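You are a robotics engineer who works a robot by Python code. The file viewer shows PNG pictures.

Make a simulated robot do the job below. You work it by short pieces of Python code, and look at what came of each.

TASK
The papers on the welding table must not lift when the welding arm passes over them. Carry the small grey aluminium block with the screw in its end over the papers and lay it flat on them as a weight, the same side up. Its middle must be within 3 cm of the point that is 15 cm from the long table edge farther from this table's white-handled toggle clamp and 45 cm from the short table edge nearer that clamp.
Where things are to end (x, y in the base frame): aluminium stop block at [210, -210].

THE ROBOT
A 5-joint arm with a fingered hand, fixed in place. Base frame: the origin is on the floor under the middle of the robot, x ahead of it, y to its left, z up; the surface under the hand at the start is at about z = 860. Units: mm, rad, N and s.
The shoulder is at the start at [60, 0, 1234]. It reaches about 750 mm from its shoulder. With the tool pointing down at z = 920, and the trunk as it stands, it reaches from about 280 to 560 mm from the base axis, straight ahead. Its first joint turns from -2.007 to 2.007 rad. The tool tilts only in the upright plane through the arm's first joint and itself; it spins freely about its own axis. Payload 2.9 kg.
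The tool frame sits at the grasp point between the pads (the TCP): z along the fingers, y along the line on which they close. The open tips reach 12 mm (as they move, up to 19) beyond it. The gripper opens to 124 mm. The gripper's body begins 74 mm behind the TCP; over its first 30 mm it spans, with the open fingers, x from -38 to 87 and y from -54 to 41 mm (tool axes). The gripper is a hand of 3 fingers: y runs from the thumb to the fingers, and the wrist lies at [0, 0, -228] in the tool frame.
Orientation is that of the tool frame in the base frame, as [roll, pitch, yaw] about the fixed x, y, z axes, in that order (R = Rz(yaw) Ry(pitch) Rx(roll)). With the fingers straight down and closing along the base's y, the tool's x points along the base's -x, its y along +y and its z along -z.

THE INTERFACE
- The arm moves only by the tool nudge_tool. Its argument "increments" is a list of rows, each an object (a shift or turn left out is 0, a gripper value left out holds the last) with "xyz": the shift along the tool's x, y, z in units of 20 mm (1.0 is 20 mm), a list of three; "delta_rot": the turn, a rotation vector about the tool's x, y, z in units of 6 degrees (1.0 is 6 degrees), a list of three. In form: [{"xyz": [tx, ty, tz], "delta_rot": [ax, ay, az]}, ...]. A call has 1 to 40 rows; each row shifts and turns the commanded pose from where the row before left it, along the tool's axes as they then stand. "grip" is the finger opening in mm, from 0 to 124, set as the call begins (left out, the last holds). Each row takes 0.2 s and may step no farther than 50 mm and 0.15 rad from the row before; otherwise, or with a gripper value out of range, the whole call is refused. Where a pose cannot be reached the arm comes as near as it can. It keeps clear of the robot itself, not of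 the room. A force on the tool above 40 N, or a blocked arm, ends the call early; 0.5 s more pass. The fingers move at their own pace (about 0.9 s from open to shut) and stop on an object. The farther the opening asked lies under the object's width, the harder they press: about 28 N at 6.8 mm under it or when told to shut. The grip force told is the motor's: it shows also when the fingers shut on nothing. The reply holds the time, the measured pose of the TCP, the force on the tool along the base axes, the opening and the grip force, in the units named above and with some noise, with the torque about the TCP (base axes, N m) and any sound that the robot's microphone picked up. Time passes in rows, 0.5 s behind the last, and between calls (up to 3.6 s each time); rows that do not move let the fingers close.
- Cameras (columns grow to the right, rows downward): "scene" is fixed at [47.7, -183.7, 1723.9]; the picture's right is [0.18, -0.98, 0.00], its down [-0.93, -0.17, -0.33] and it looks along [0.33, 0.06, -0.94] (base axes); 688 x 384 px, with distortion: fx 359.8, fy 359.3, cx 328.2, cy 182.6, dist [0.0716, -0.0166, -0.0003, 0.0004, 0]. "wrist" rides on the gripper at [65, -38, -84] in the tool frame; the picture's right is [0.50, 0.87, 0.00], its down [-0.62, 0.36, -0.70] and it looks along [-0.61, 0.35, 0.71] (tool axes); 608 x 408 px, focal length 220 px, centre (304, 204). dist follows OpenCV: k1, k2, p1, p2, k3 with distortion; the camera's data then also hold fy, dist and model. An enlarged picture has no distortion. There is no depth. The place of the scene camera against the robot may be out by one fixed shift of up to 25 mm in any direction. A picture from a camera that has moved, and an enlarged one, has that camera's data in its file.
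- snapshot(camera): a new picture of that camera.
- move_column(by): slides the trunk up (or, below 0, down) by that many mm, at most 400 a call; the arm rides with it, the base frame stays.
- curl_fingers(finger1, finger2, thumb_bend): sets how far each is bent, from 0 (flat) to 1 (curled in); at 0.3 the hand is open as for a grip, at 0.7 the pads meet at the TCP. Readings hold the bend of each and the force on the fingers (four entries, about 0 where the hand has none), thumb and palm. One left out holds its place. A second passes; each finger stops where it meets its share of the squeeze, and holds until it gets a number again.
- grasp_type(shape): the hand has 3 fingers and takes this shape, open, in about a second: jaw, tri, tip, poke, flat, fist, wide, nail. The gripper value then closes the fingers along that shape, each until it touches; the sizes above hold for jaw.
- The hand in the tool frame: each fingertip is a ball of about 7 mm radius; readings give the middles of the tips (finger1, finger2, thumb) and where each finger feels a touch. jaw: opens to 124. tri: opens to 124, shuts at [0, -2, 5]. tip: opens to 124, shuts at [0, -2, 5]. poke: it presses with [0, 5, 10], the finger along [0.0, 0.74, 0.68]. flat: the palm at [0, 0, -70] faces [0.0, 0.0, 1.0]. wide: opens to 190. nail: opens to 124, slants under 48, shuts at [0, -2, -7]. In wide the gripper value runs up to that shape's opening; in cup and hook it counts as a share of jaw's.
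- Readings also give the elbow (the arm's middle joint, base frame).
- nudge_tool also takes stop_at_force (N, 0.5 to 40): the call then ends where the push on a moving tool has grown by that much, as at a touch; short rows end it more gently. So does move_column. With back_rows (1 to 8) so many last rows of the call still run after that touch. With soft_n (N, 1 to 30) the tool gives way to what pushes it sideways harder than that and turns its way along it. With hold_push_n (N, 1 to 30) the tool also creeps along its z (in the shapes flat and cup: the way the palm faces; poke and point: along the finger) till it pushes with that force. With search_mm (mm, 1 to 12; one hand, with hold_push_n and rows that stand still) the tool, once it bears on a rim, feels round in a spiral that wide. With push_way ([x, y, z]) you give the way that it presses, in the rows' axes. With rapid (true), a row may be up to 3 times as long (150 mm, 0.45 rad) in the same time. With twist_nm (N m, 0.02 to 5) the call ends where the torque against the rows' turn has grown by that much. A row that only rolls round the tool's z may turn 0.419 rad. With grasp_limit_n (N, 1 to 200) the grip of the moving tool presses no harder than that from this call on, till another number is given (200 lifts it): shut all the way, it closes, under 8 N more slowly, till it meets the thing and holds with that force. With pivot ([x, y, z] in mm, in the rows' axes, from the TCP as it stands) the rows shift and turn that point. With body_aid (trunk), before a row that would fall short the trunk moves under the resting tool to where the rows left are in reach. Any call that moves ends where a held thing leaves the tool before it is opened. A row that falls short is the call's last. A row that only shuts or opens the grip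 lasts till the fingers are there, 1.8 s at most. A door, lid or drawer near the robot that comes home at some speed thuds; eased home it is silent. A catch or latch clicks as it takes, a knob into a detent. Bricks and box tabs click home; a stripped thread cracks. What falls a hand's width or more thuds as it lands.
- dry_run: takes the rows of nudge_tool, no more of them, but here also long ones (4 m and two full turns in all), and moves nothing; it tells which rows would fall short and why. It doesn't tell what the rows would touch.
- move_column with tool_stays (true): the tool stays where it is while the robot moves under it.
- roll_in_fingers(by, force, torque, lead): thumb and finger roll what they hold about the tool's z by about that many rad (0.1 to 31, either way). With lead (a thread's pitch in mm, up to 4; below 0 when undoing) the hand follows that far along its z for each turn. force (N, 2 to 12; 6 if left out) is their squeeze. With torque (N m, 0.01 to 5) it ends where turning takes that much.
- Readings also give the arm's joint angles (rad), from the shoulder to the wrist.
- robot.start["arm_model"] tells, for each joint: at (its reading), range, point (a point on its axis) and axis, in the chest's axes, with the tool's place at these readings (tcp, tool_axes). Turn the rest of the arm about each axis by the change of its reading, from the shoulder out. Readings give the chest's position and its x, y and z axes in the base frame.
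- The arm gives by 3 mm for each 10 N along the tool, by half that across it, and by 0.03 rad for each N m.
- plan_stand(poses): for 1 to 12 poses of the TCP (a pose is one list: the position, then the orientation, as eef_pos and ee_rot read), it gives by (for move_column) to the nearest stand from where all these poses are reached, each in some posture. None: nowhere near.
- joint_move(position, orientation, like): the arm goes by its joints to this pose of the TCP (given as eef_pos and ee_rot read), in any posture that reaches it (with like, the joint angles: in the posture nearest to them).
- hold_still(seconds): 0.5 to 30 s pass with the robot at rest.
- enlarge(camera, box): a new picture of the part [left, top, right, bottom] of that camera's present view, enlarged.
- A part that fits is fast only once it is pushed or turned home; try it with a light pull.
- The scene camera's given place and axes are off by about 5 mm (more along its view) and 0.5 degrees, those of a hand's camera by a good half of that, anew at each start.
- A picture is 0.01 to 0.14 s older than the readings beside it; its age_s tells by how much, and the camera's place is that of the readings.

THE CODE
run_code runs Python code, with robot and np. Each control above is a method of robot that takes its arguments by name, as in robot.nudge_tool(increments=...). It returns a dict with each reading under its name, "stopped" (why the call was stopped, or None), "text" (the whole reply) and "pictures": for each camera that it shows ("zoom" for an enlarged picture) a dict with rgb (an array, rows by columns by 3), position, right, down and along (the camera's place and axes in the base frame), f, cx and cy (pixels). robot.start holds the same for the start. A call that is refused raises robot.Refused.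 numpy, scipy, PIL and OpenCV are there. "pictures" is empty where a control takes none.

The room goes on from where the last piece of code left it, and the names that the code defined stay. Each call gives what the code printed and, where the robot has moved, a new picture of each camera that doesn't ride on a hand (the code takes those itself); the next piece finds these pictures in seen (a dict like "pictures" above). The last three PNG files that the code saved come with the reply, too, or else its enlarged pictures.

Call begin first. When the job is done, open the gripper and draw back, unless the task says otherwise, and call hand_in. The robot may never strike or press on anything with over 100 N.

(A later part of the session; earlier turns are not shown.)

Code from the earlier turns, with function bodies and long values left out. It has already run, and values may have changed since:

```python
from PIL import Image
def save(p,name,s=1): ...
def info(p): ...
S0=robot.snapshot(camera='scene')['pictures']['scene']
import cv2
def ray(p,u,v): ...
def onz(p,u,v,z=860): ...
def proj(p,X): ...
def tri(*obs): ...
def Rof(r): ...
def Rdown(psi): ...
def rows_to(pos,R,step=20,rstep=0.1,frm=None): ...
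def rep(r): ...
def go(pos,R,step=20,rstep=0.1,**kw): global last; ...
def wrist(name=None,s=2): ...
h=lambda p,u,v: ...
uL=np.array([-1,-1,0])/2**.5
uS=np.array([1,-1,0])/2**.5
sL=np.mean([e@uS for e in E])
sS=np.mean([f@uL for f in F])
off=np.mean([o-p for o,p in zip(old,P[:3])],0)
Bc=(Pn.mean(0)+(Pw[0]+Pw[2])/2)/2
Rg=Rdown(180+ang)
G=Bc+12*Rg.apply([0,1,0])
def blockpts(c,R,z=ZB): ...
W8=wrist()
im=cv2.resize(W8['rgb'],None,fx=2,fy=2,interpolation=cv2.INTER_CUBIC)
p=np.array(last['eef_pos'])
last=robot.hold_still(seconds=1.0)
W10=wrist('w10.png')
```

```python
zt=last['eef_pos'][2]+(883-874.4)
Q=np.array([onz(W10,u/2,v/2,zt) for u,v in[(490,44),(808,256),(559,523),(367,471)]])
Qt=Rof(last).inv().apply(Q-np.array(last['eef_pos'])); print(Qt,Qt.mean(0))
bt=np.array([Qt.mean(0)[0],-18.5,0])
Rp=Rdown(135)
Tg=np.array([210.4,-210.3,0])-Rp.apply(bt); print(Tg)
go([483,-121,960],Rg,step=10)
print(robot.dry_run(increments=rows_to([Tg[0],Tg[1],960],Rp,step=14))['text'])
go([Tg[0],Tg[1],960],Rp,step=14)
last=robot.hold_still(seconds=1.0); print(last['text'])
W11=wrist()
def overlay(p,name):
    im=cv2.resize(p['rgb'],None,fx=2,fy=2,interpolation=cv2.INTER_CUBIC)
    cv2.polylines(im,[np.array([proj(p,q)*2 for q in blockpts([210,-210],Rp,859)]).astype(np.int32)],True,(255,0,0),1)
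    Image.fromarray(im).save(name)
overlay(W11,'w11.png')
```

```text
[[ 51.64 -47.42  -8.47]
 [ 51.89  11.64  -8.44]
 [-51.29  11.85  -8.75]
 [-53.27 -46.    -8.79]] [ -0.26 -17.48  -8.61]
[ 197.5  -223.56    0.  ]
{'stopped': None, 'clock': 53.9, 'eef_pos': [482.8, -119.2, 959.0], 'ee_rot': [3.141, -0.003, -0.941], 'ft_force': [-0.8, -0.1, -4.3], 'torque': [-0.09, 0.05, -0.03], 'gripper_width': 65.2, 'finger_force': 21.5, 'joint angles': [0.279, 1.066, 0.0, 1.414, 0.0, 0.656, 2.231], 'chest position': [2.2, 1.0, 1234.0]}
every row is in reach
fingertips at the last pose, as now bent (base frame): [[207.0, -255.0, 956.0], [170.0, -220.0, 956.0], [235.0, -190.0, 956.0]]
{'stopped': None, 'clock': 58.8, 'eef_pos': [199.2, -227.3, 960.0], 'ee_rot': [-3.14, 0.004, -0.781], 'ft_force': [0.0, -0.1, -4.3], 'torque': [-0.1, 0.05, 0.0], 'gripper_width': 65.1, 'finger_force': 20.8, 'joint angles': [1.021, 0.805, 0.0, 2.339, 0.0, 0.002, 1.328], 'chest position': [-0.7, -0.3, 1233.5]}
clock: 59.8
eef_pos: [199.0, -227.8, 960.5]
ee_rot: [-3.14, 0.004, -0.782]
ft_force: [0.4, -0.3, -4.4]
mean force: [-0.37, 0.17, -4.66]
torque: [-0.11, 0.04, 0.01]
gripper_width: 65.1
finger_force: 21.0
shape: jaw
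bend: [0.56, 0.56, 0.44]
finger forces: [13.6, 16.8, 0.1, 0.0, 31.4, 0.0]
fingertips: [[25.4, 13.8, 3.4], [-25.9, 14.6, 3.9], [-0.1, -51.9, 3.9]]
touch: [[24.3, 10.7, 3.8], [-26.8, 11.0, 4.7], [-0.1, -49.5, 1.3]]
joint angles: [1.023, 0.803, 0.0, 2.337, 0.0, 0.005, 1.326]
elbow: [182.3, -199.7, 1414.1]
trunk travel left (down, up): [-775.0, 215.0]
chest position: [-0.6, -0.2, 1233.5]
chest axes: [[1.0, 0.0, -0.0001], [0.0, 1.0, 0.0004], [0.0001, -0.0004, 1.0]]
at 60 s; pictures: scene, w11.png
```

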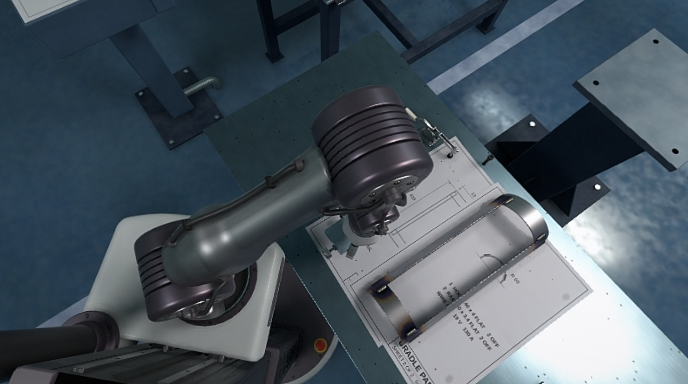

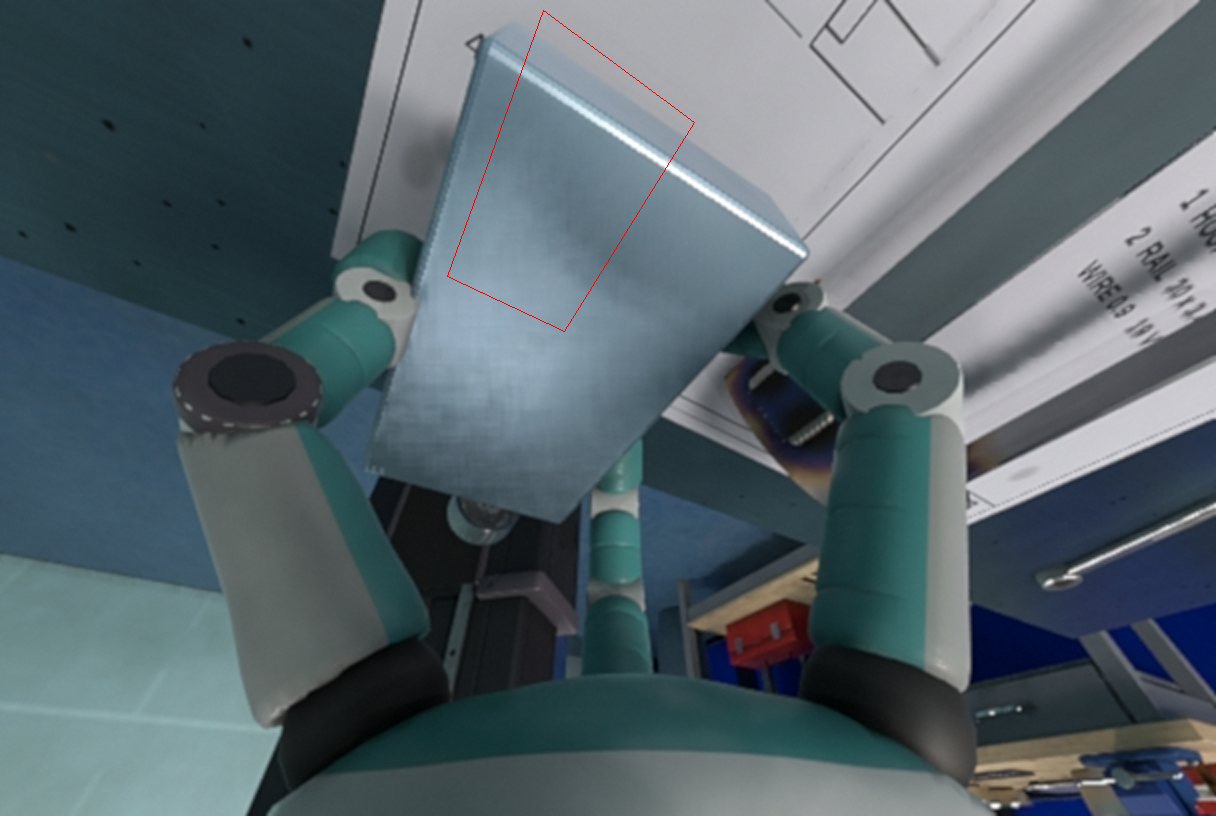

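```python
go([Tg[0],Tg[1],895],Rp,step=8,stop_at_force=6)
go([Tg[0],Tg[1],884],Rp,step=4,stop_at_force=4)
go([Tg[0],Tg[1],870],Rp,step=1.0,stop_at_force=4)
last=robot.hold_still(seconds=0.8); print(last['text'])
W12=wrist(); overlay(W12,'w12.png')
```

```text
{'stopped': None, 'clock': 63.8, 'eef_pos': [198.3, -222.6, 894.5], 'ee_rot': [-3.14, 0.004, -0.781], 'ft_force': [-0.1, 0.3, -4.9], 'torque': [-0.07, 0.07, -0.01], 'gripper_width': 65.2, 'finger_force': 21.5, 'joint angles': [1.016, 1.051, 0.0, 2.272, 0.0, -0.176, 1.333], 'chest position': [-0.4, -0.2, 1233.5]}
{'stopped': None, 'clock': 64.9, 'eef_pos': [197.1, -224.9, 884.2], 'ee_rot': [-3.14, 0.004, -0.782], 'ft_force': [1.0, -0.1, -3.8], 'torque': [-0.11, 0.05, 0.01], 'gripper_width': 65.2, 'finger_force': 21.3, 'joint angles': [1.021, 1.091, 0.0, 2.246, 0.0, -0.19, 1.33], 'chest position': [-0.5, -0.3, 1233.5]}
{'stopped': "stopped in row 12: the force on the tool changed by as much as was asked; the commanded pose now lies on the row's line, as far along as the tool got", 'clock': 67.9, 'eef_pos': [198.1, -224.3, 876.2], 'ee_rot': [-3.141, -0.004, -0.787], 'ft_force': [-0.2, 0.0, -3.5], 'torque': [-0.09, 0.04, 0.03], 'gripper_width': 65.2, 'finger_force': 21.0, 'joint angles': [1.019, 1.122, 0.0, 2.241, 0.0, -0.225, 1.34], 'chest position': [-0.5, -0.3, 1233.5]}
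clock: 68.8
eef_pos: [198.1, -224.2, 876.2]
ee_rot: [-3.141, -0.004, -0.787]
ft_force: [-0.4, 0.1, -3.8]
mean force: [-0.11, 0.02, -3.76]
torque: [-0.06, 0.0, -0.03]
gripper_width: 65.2
finger_force: 21.3
shape: jaw
bend: [0.56, 0.56, 0.44]
finger forces: [12.7, 17.1, 0.1, 0.0, 31.0, 0.0]
fingertips: [[25.4, 13.8, 3.4], [-25.9, 14.6, 3.9], [-0.1, -51.9, 3.9]]
touch: [[25.5, 10.7, 4.3], [-26.1, 11.6, 4.3], [-1.0, -49.2, 0.9]]
joint angles: [1.019, 1.122, 0.0, 2.241, 0.0, -0.225, 1.34]
elbow: [204.5, -239.9, 1332.9]
trunk travel left (down, up): [-775.0, 215.0]
chest position: [-0.5, -0.3, 1233.5]
chest axes: [[1.0, 0.0, -0.0002], [0.0, 1.0, 0.0005], [0.0002, -0.0005, 1.0]]
at 69 s; pictures: scene, w12.png
```

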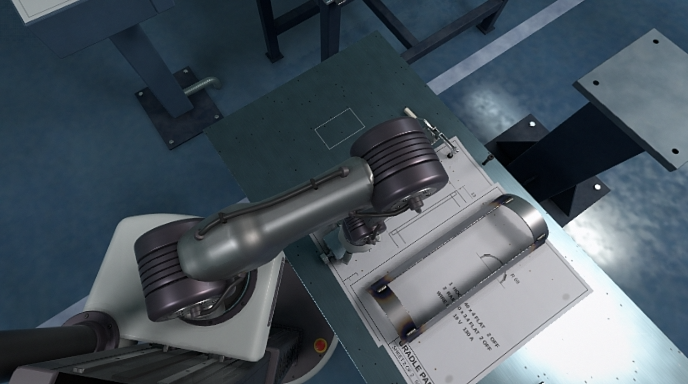

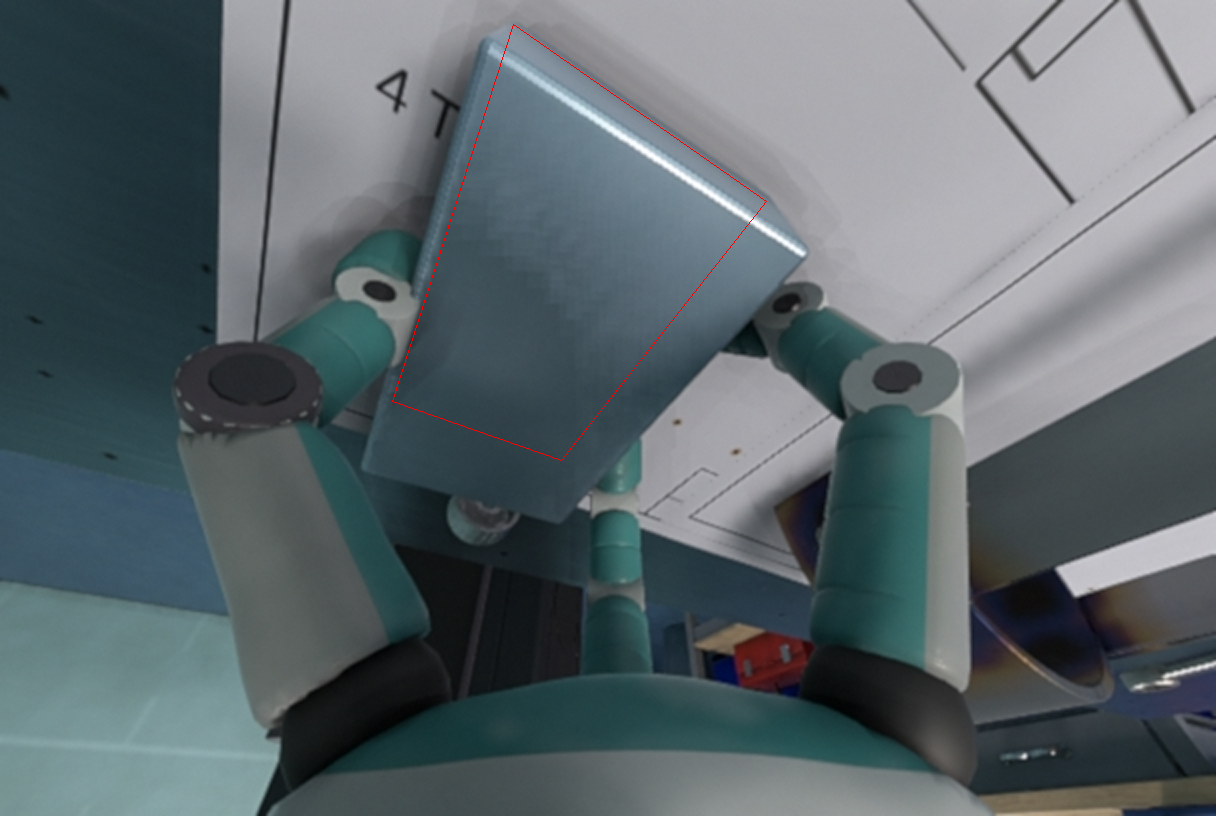

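```python
for i in range(5):
    last=robot.nudge_tool(increments=[{'xyz':[0,0,0.6/20]},{},{},{}]); print(last['eef_pos'],last.get('mean force'),last['ft_force'])
    if last.get('mean force',last['ft_force'])[2]>-0.8: break
for g in (80,100,112):
    last=robot.nudge_tool(increments=[{}]*3,grip=g); print(g,last['gripper_width'],last['finger forces'],last['fingertips'],last['ft_force'])
W13=wrist(); overlay(W13,'w13.png')
```

```text
[198.1, -224.2, 876.2] [0.18, 0.0, -3.83] [-0.6, -0.2, -4.1]
[198.1, -224.5, 875.8] [0.06, 0.32, -0.74] [0.1, -0.5, -1.5]
80 82.9 [0.0, 0.0, 0.1, 0.1, 0.8, 0.0] [[42.2, 24.0, 5.0], [-41.5, 23.3, 4.9], [0.0, -50.3, 5.3]] [0.8, -0.6, 0.5]
100 98.4 [0.1, 0.1, 0.0, 0.0, 0.0, 0.1] [[49.9, 27.8, 5.3], [-47.4, 27.5, 5.2], [0.1, -57.1, 5.4]] [1.1, 0.2, 0.7]
112 111.2 [0.0, 0.1, 0.0, 0.0, 0.0, 0.1] [[54.0, 30.9, 5.3], [-53.7, 30.6, 4.8], [-0.1, -62.6, 4.5]] [-0.4, -0.3, -1.0]
at 76 s; pictures: scene, w13.png
```

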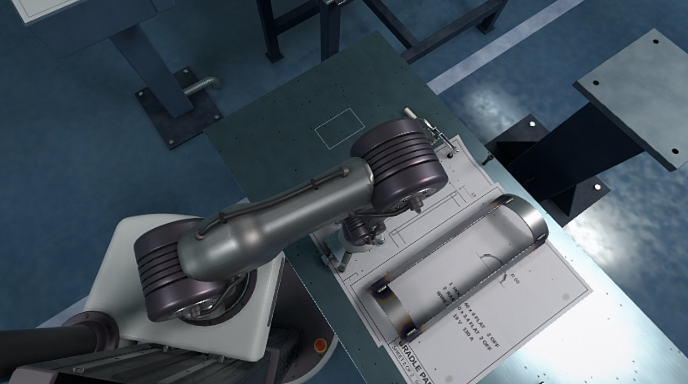

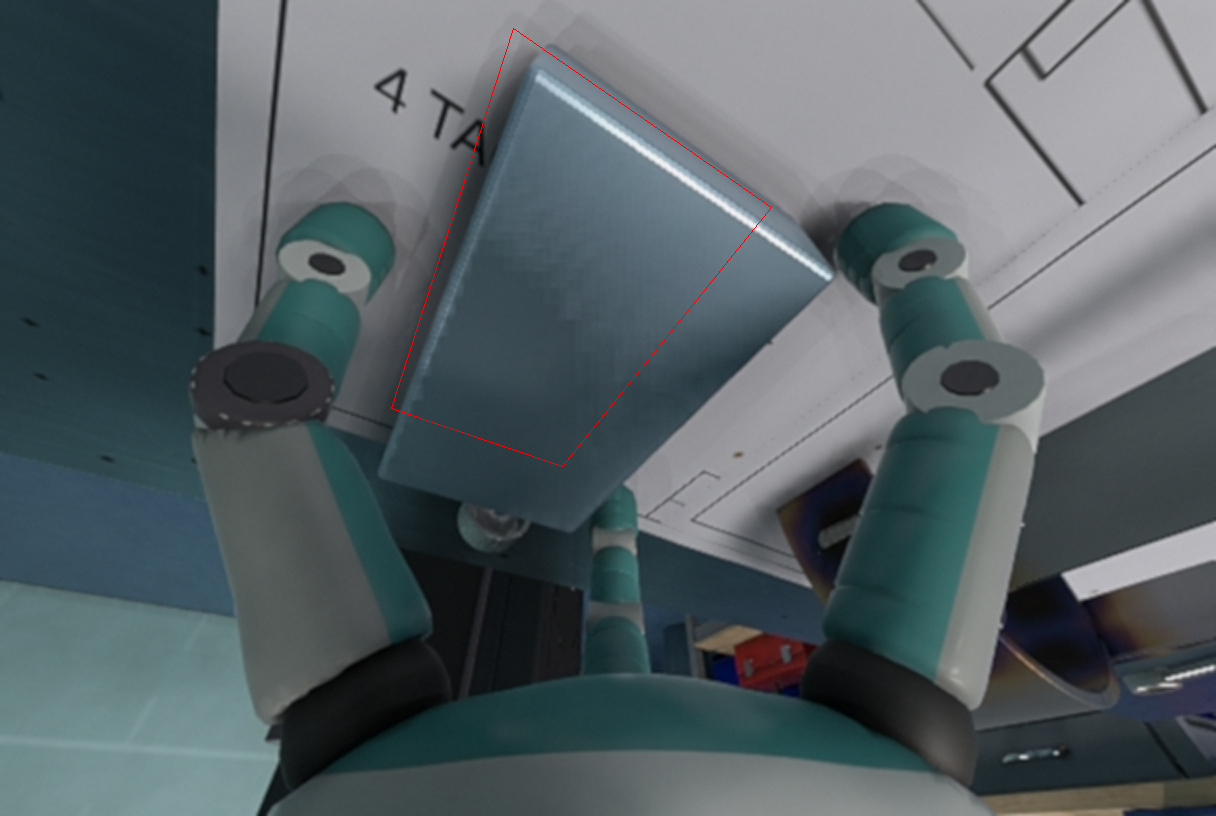

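```python
p=np.array(last['eef_pos'])
go([p[0],p[1],910],Rp,step=6,stop_at_force=6)
go([p[0]+5,p[1]+5,1000],Rp,step=15,grip=124)
W14=wrist(); overlay(W14,'w14.png')
go([400,-40,1060],Rdown(180),step=20)
last=robot.hold_still(seconds=2)
Zf=robot.enlarge(camera='scene',box=[290,190,420,290])['pictures']['zoom']; save(Zf,'zf.png',2)
Sf=robot.snapshot(camera='scene')['pictures']['scene']; save(Sf,'sf.png',2)
```

```text
{'stopped': None, 'clock': 77.7, 'eef_pos': [196.5, -223.3, 910.3], 'ee_rot': [-3.141, -0.004, -0.787], 'ft_force': [-0.4, 0.4, 0.1], 'torque': [0.0, 0.01, 0.01], 'gripper_width': 111.2, 'finger_force': 0.0, 'joint angles': [1.019, 0.995, 0.0, 2.304, 0.0, -0.159, 1.339], 'chest position': [-0.7, -0.0, 1233.5]}
{'stopped': None, 'clock': 79.5, 'eef_pos': [201.9, -218.6, 999.8], 'ee_rot': [-3.141, -0.004, -0.787], 'ft_force': [-0.6, 0.4, 0.2], 'torque': [0.0, 0.03, 0.05], 'gripper_width': 124.2, 'finger_force': 0.2, 'joint angles': [0.991, 0.646, 0.0, 2.388, 0.0, 0.105, 1.368], 'chest position': [0.4, 0.4, 1234.4]}
{'stopped': None, 'clock': 82.7, 'eef_pos': [402.0, -38.1, 1058.9], 'ee_rot': [3.141, 0.007, 0.009], 'ft_force': [-0.8, -0.1, 0.2], 'torque': [-0.01, 0.0, -0.01], 'gripper_width': 124.2, 'finger_force': 0.0, 'joint angles': [0.113, 0.6, 0.0, 1.96, 0.0, 0.588, 1.449], 'chest position': [1.4, 1.2, 1235.1]}
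at 85 s; pictures: scene, w14.png, zf.png, sf.png
```

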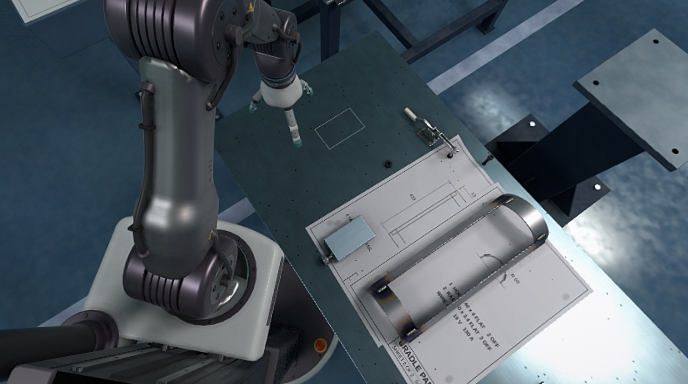

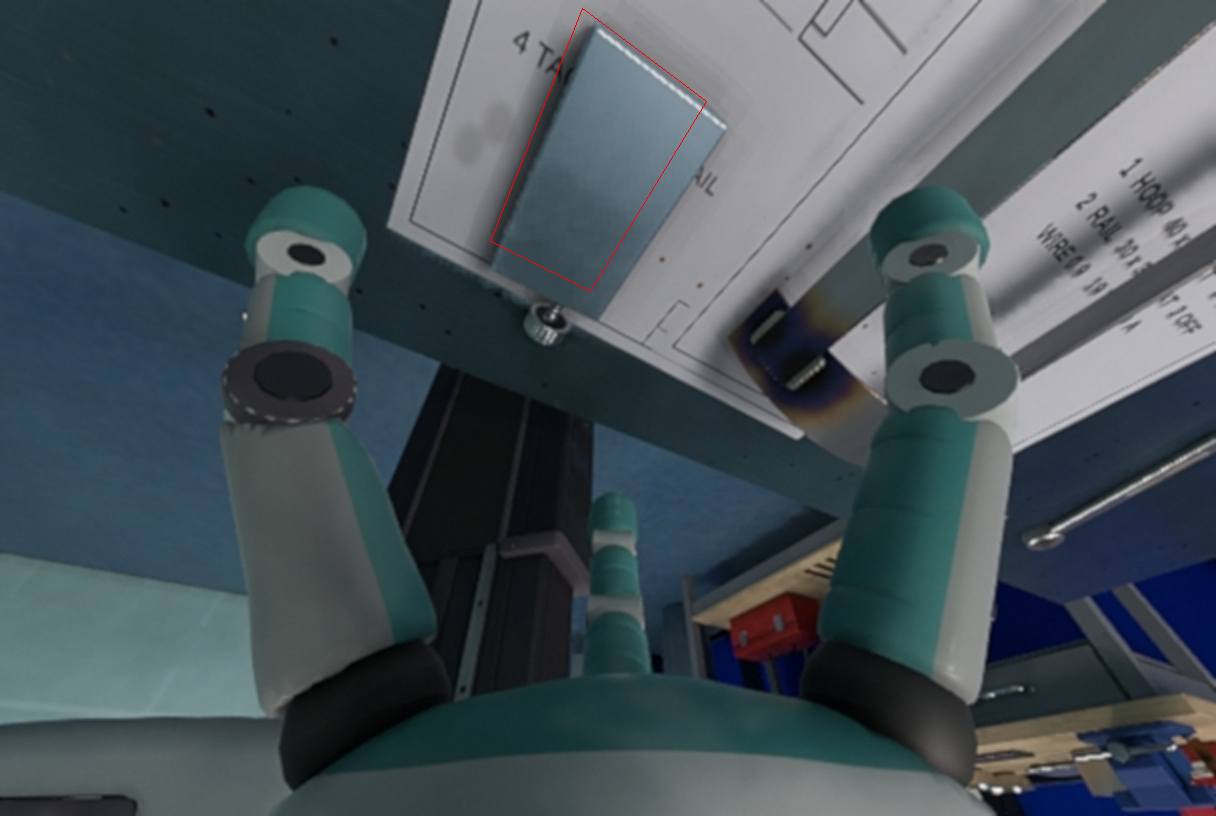

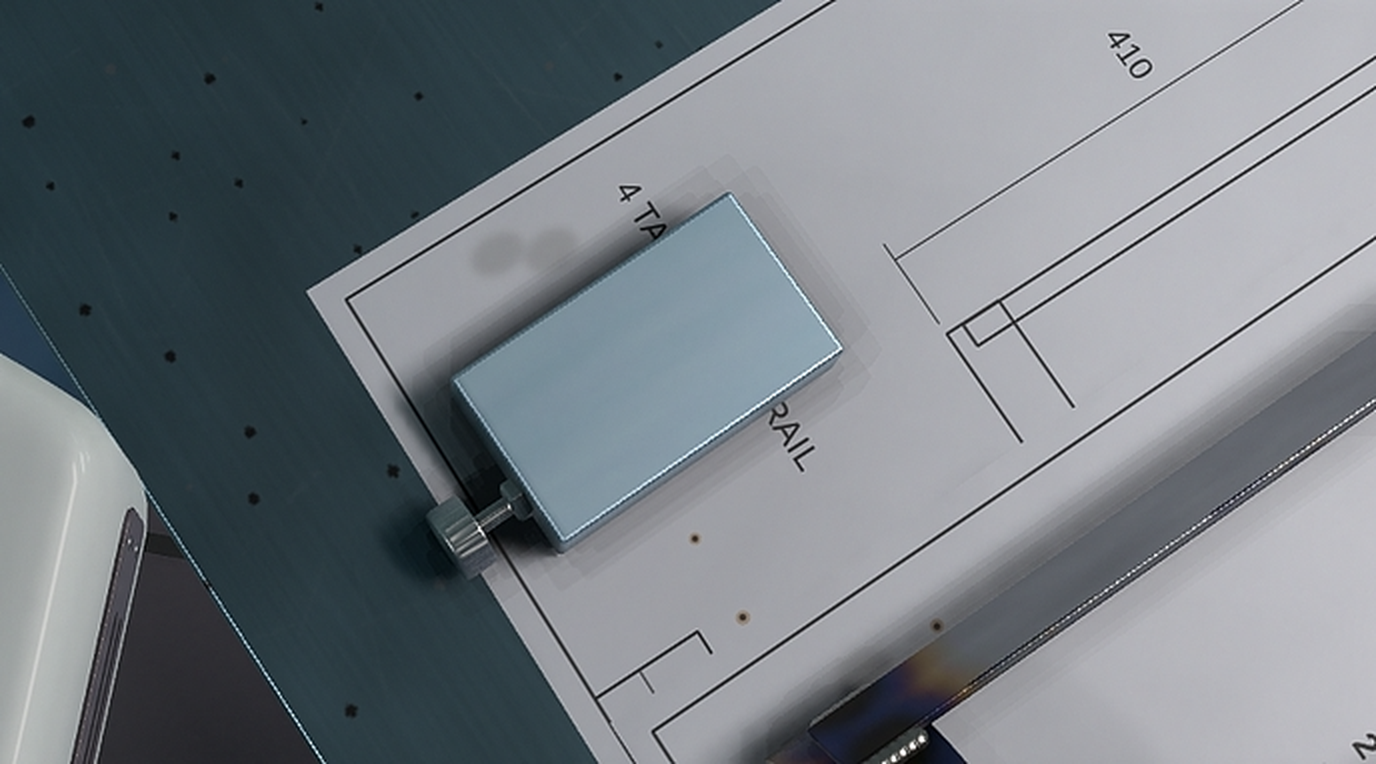

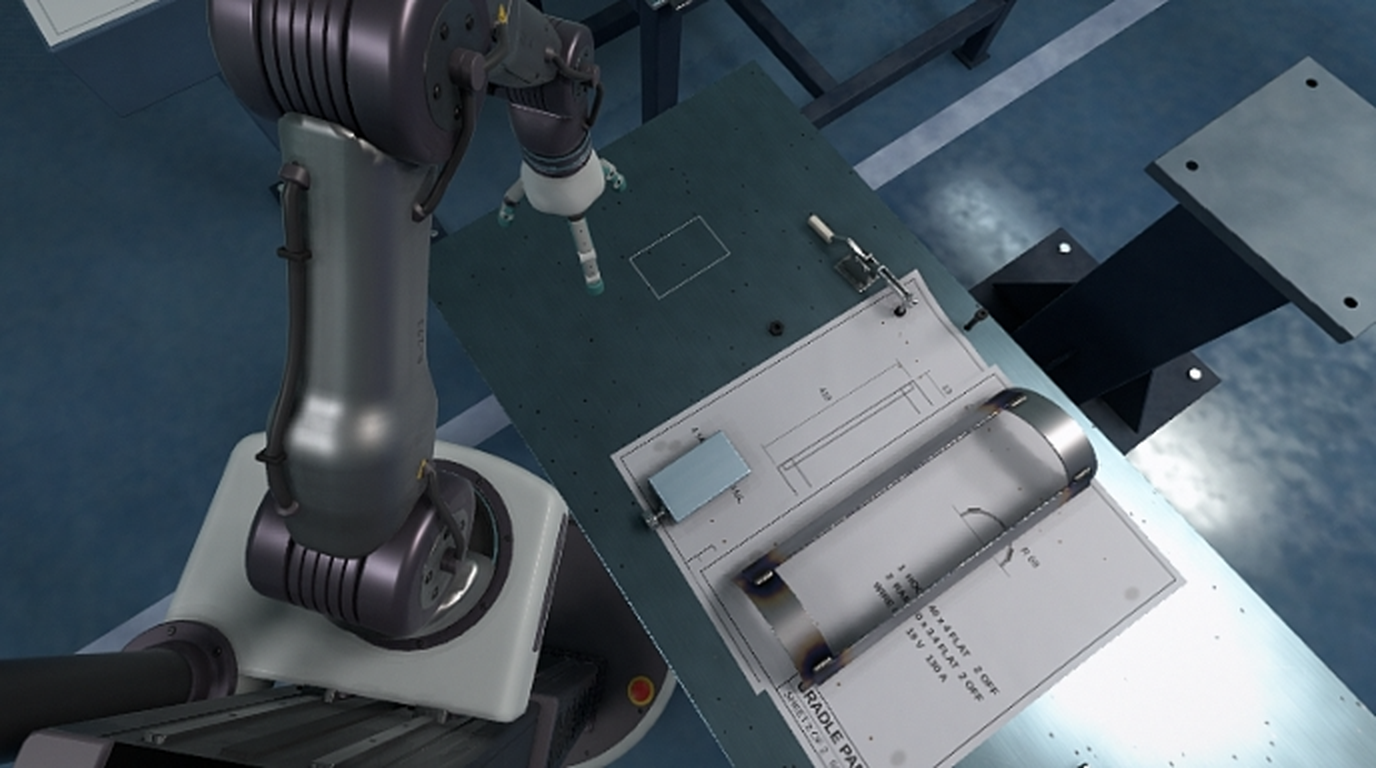

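```python
Fw=np.array([onz(W14,u/2,v/2,885) for u,v in[(598,26),(727,129),(600,320),(493,267)]]).mean(0)
Fs=np.array([onz(Zf,u/2,v/2,885) for u,v in[(731,193),(843,349),(565,541),(453,380)]]).mean(0)-off
for f in (Fw,Fs): print(f,'from long edge',f@uS-sL,'from short edge',f@uL-sS,'miss',np.linalg.norm(f[:2]-[210,-210]))
ims=[]
for i in range(3):
    ims.append(robot.enlarge(camera='scene',box=[395,100,515,200])['pictures']['zoom']['rgb']); last=robot.hold_still(seconds=1.3)
ims.append(cv2.resize(S0['rgb'][100:200,368:542],(ims[0].shape[1],ims[0].shape[0]),interpolation=cv2.INTER_CUBIC))
Image.fromarray(np.vstack([np.hstack(ims[:2]),np.hstack(ims[2:])])).save('c.png')
```

```text
[ 205.88 -214.72  885.  ] from long edge 149.515378854493 from short edge 456.44778411725304 miss 6.266830290037621
[ 197.77 -216.62  884.87] from long edge 145.1152641220471 from short edge 463.5253060601891 miss 13.90897705118496
at 89 s; pictures: scene, c.png
```

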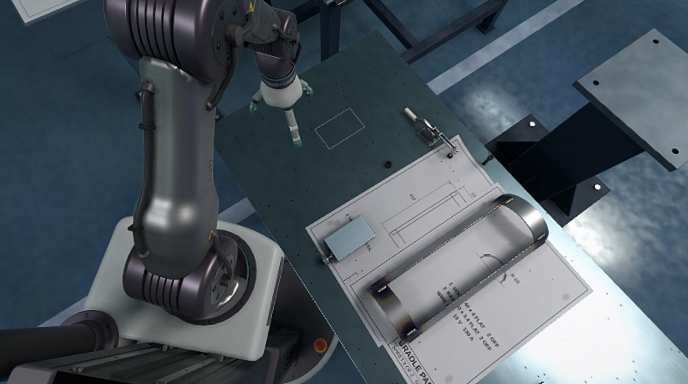

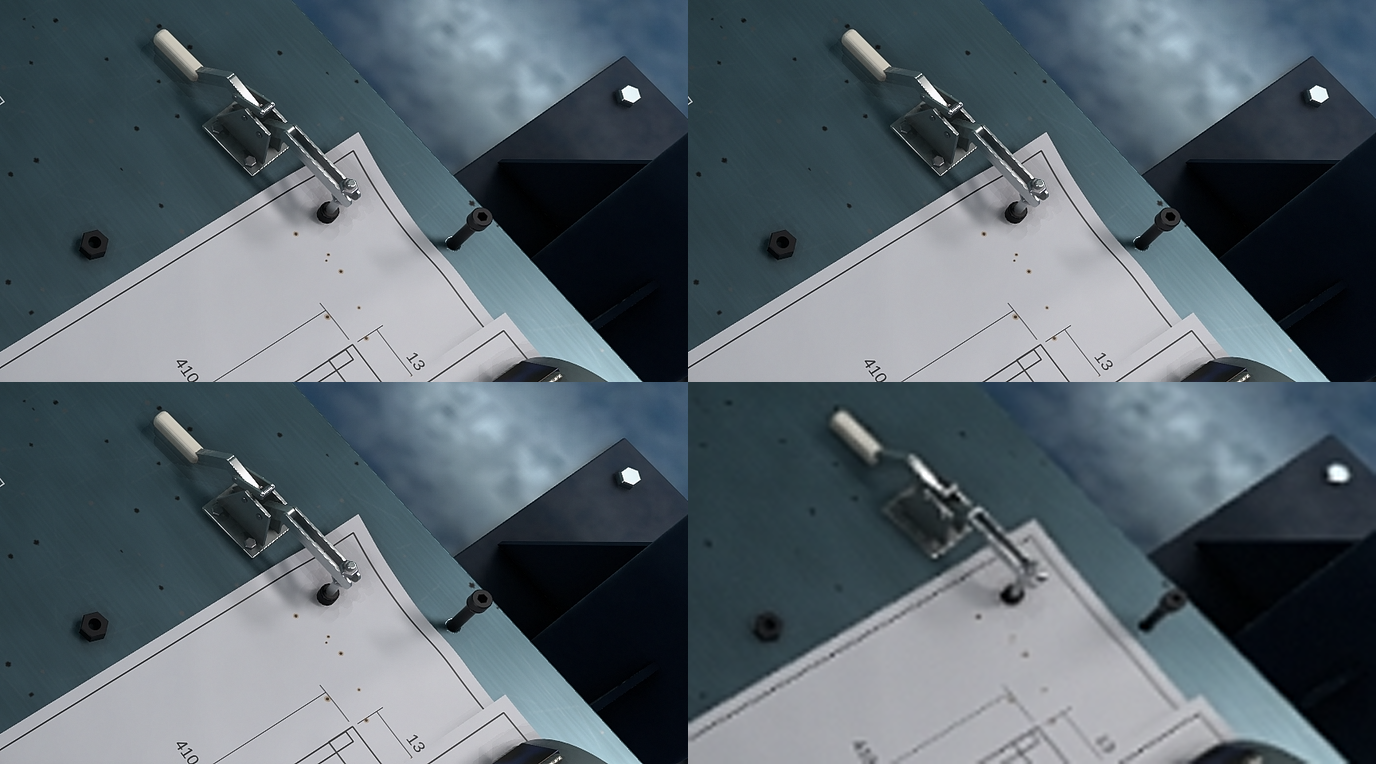

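Request:
hand_in()

```text
Handed in.
```

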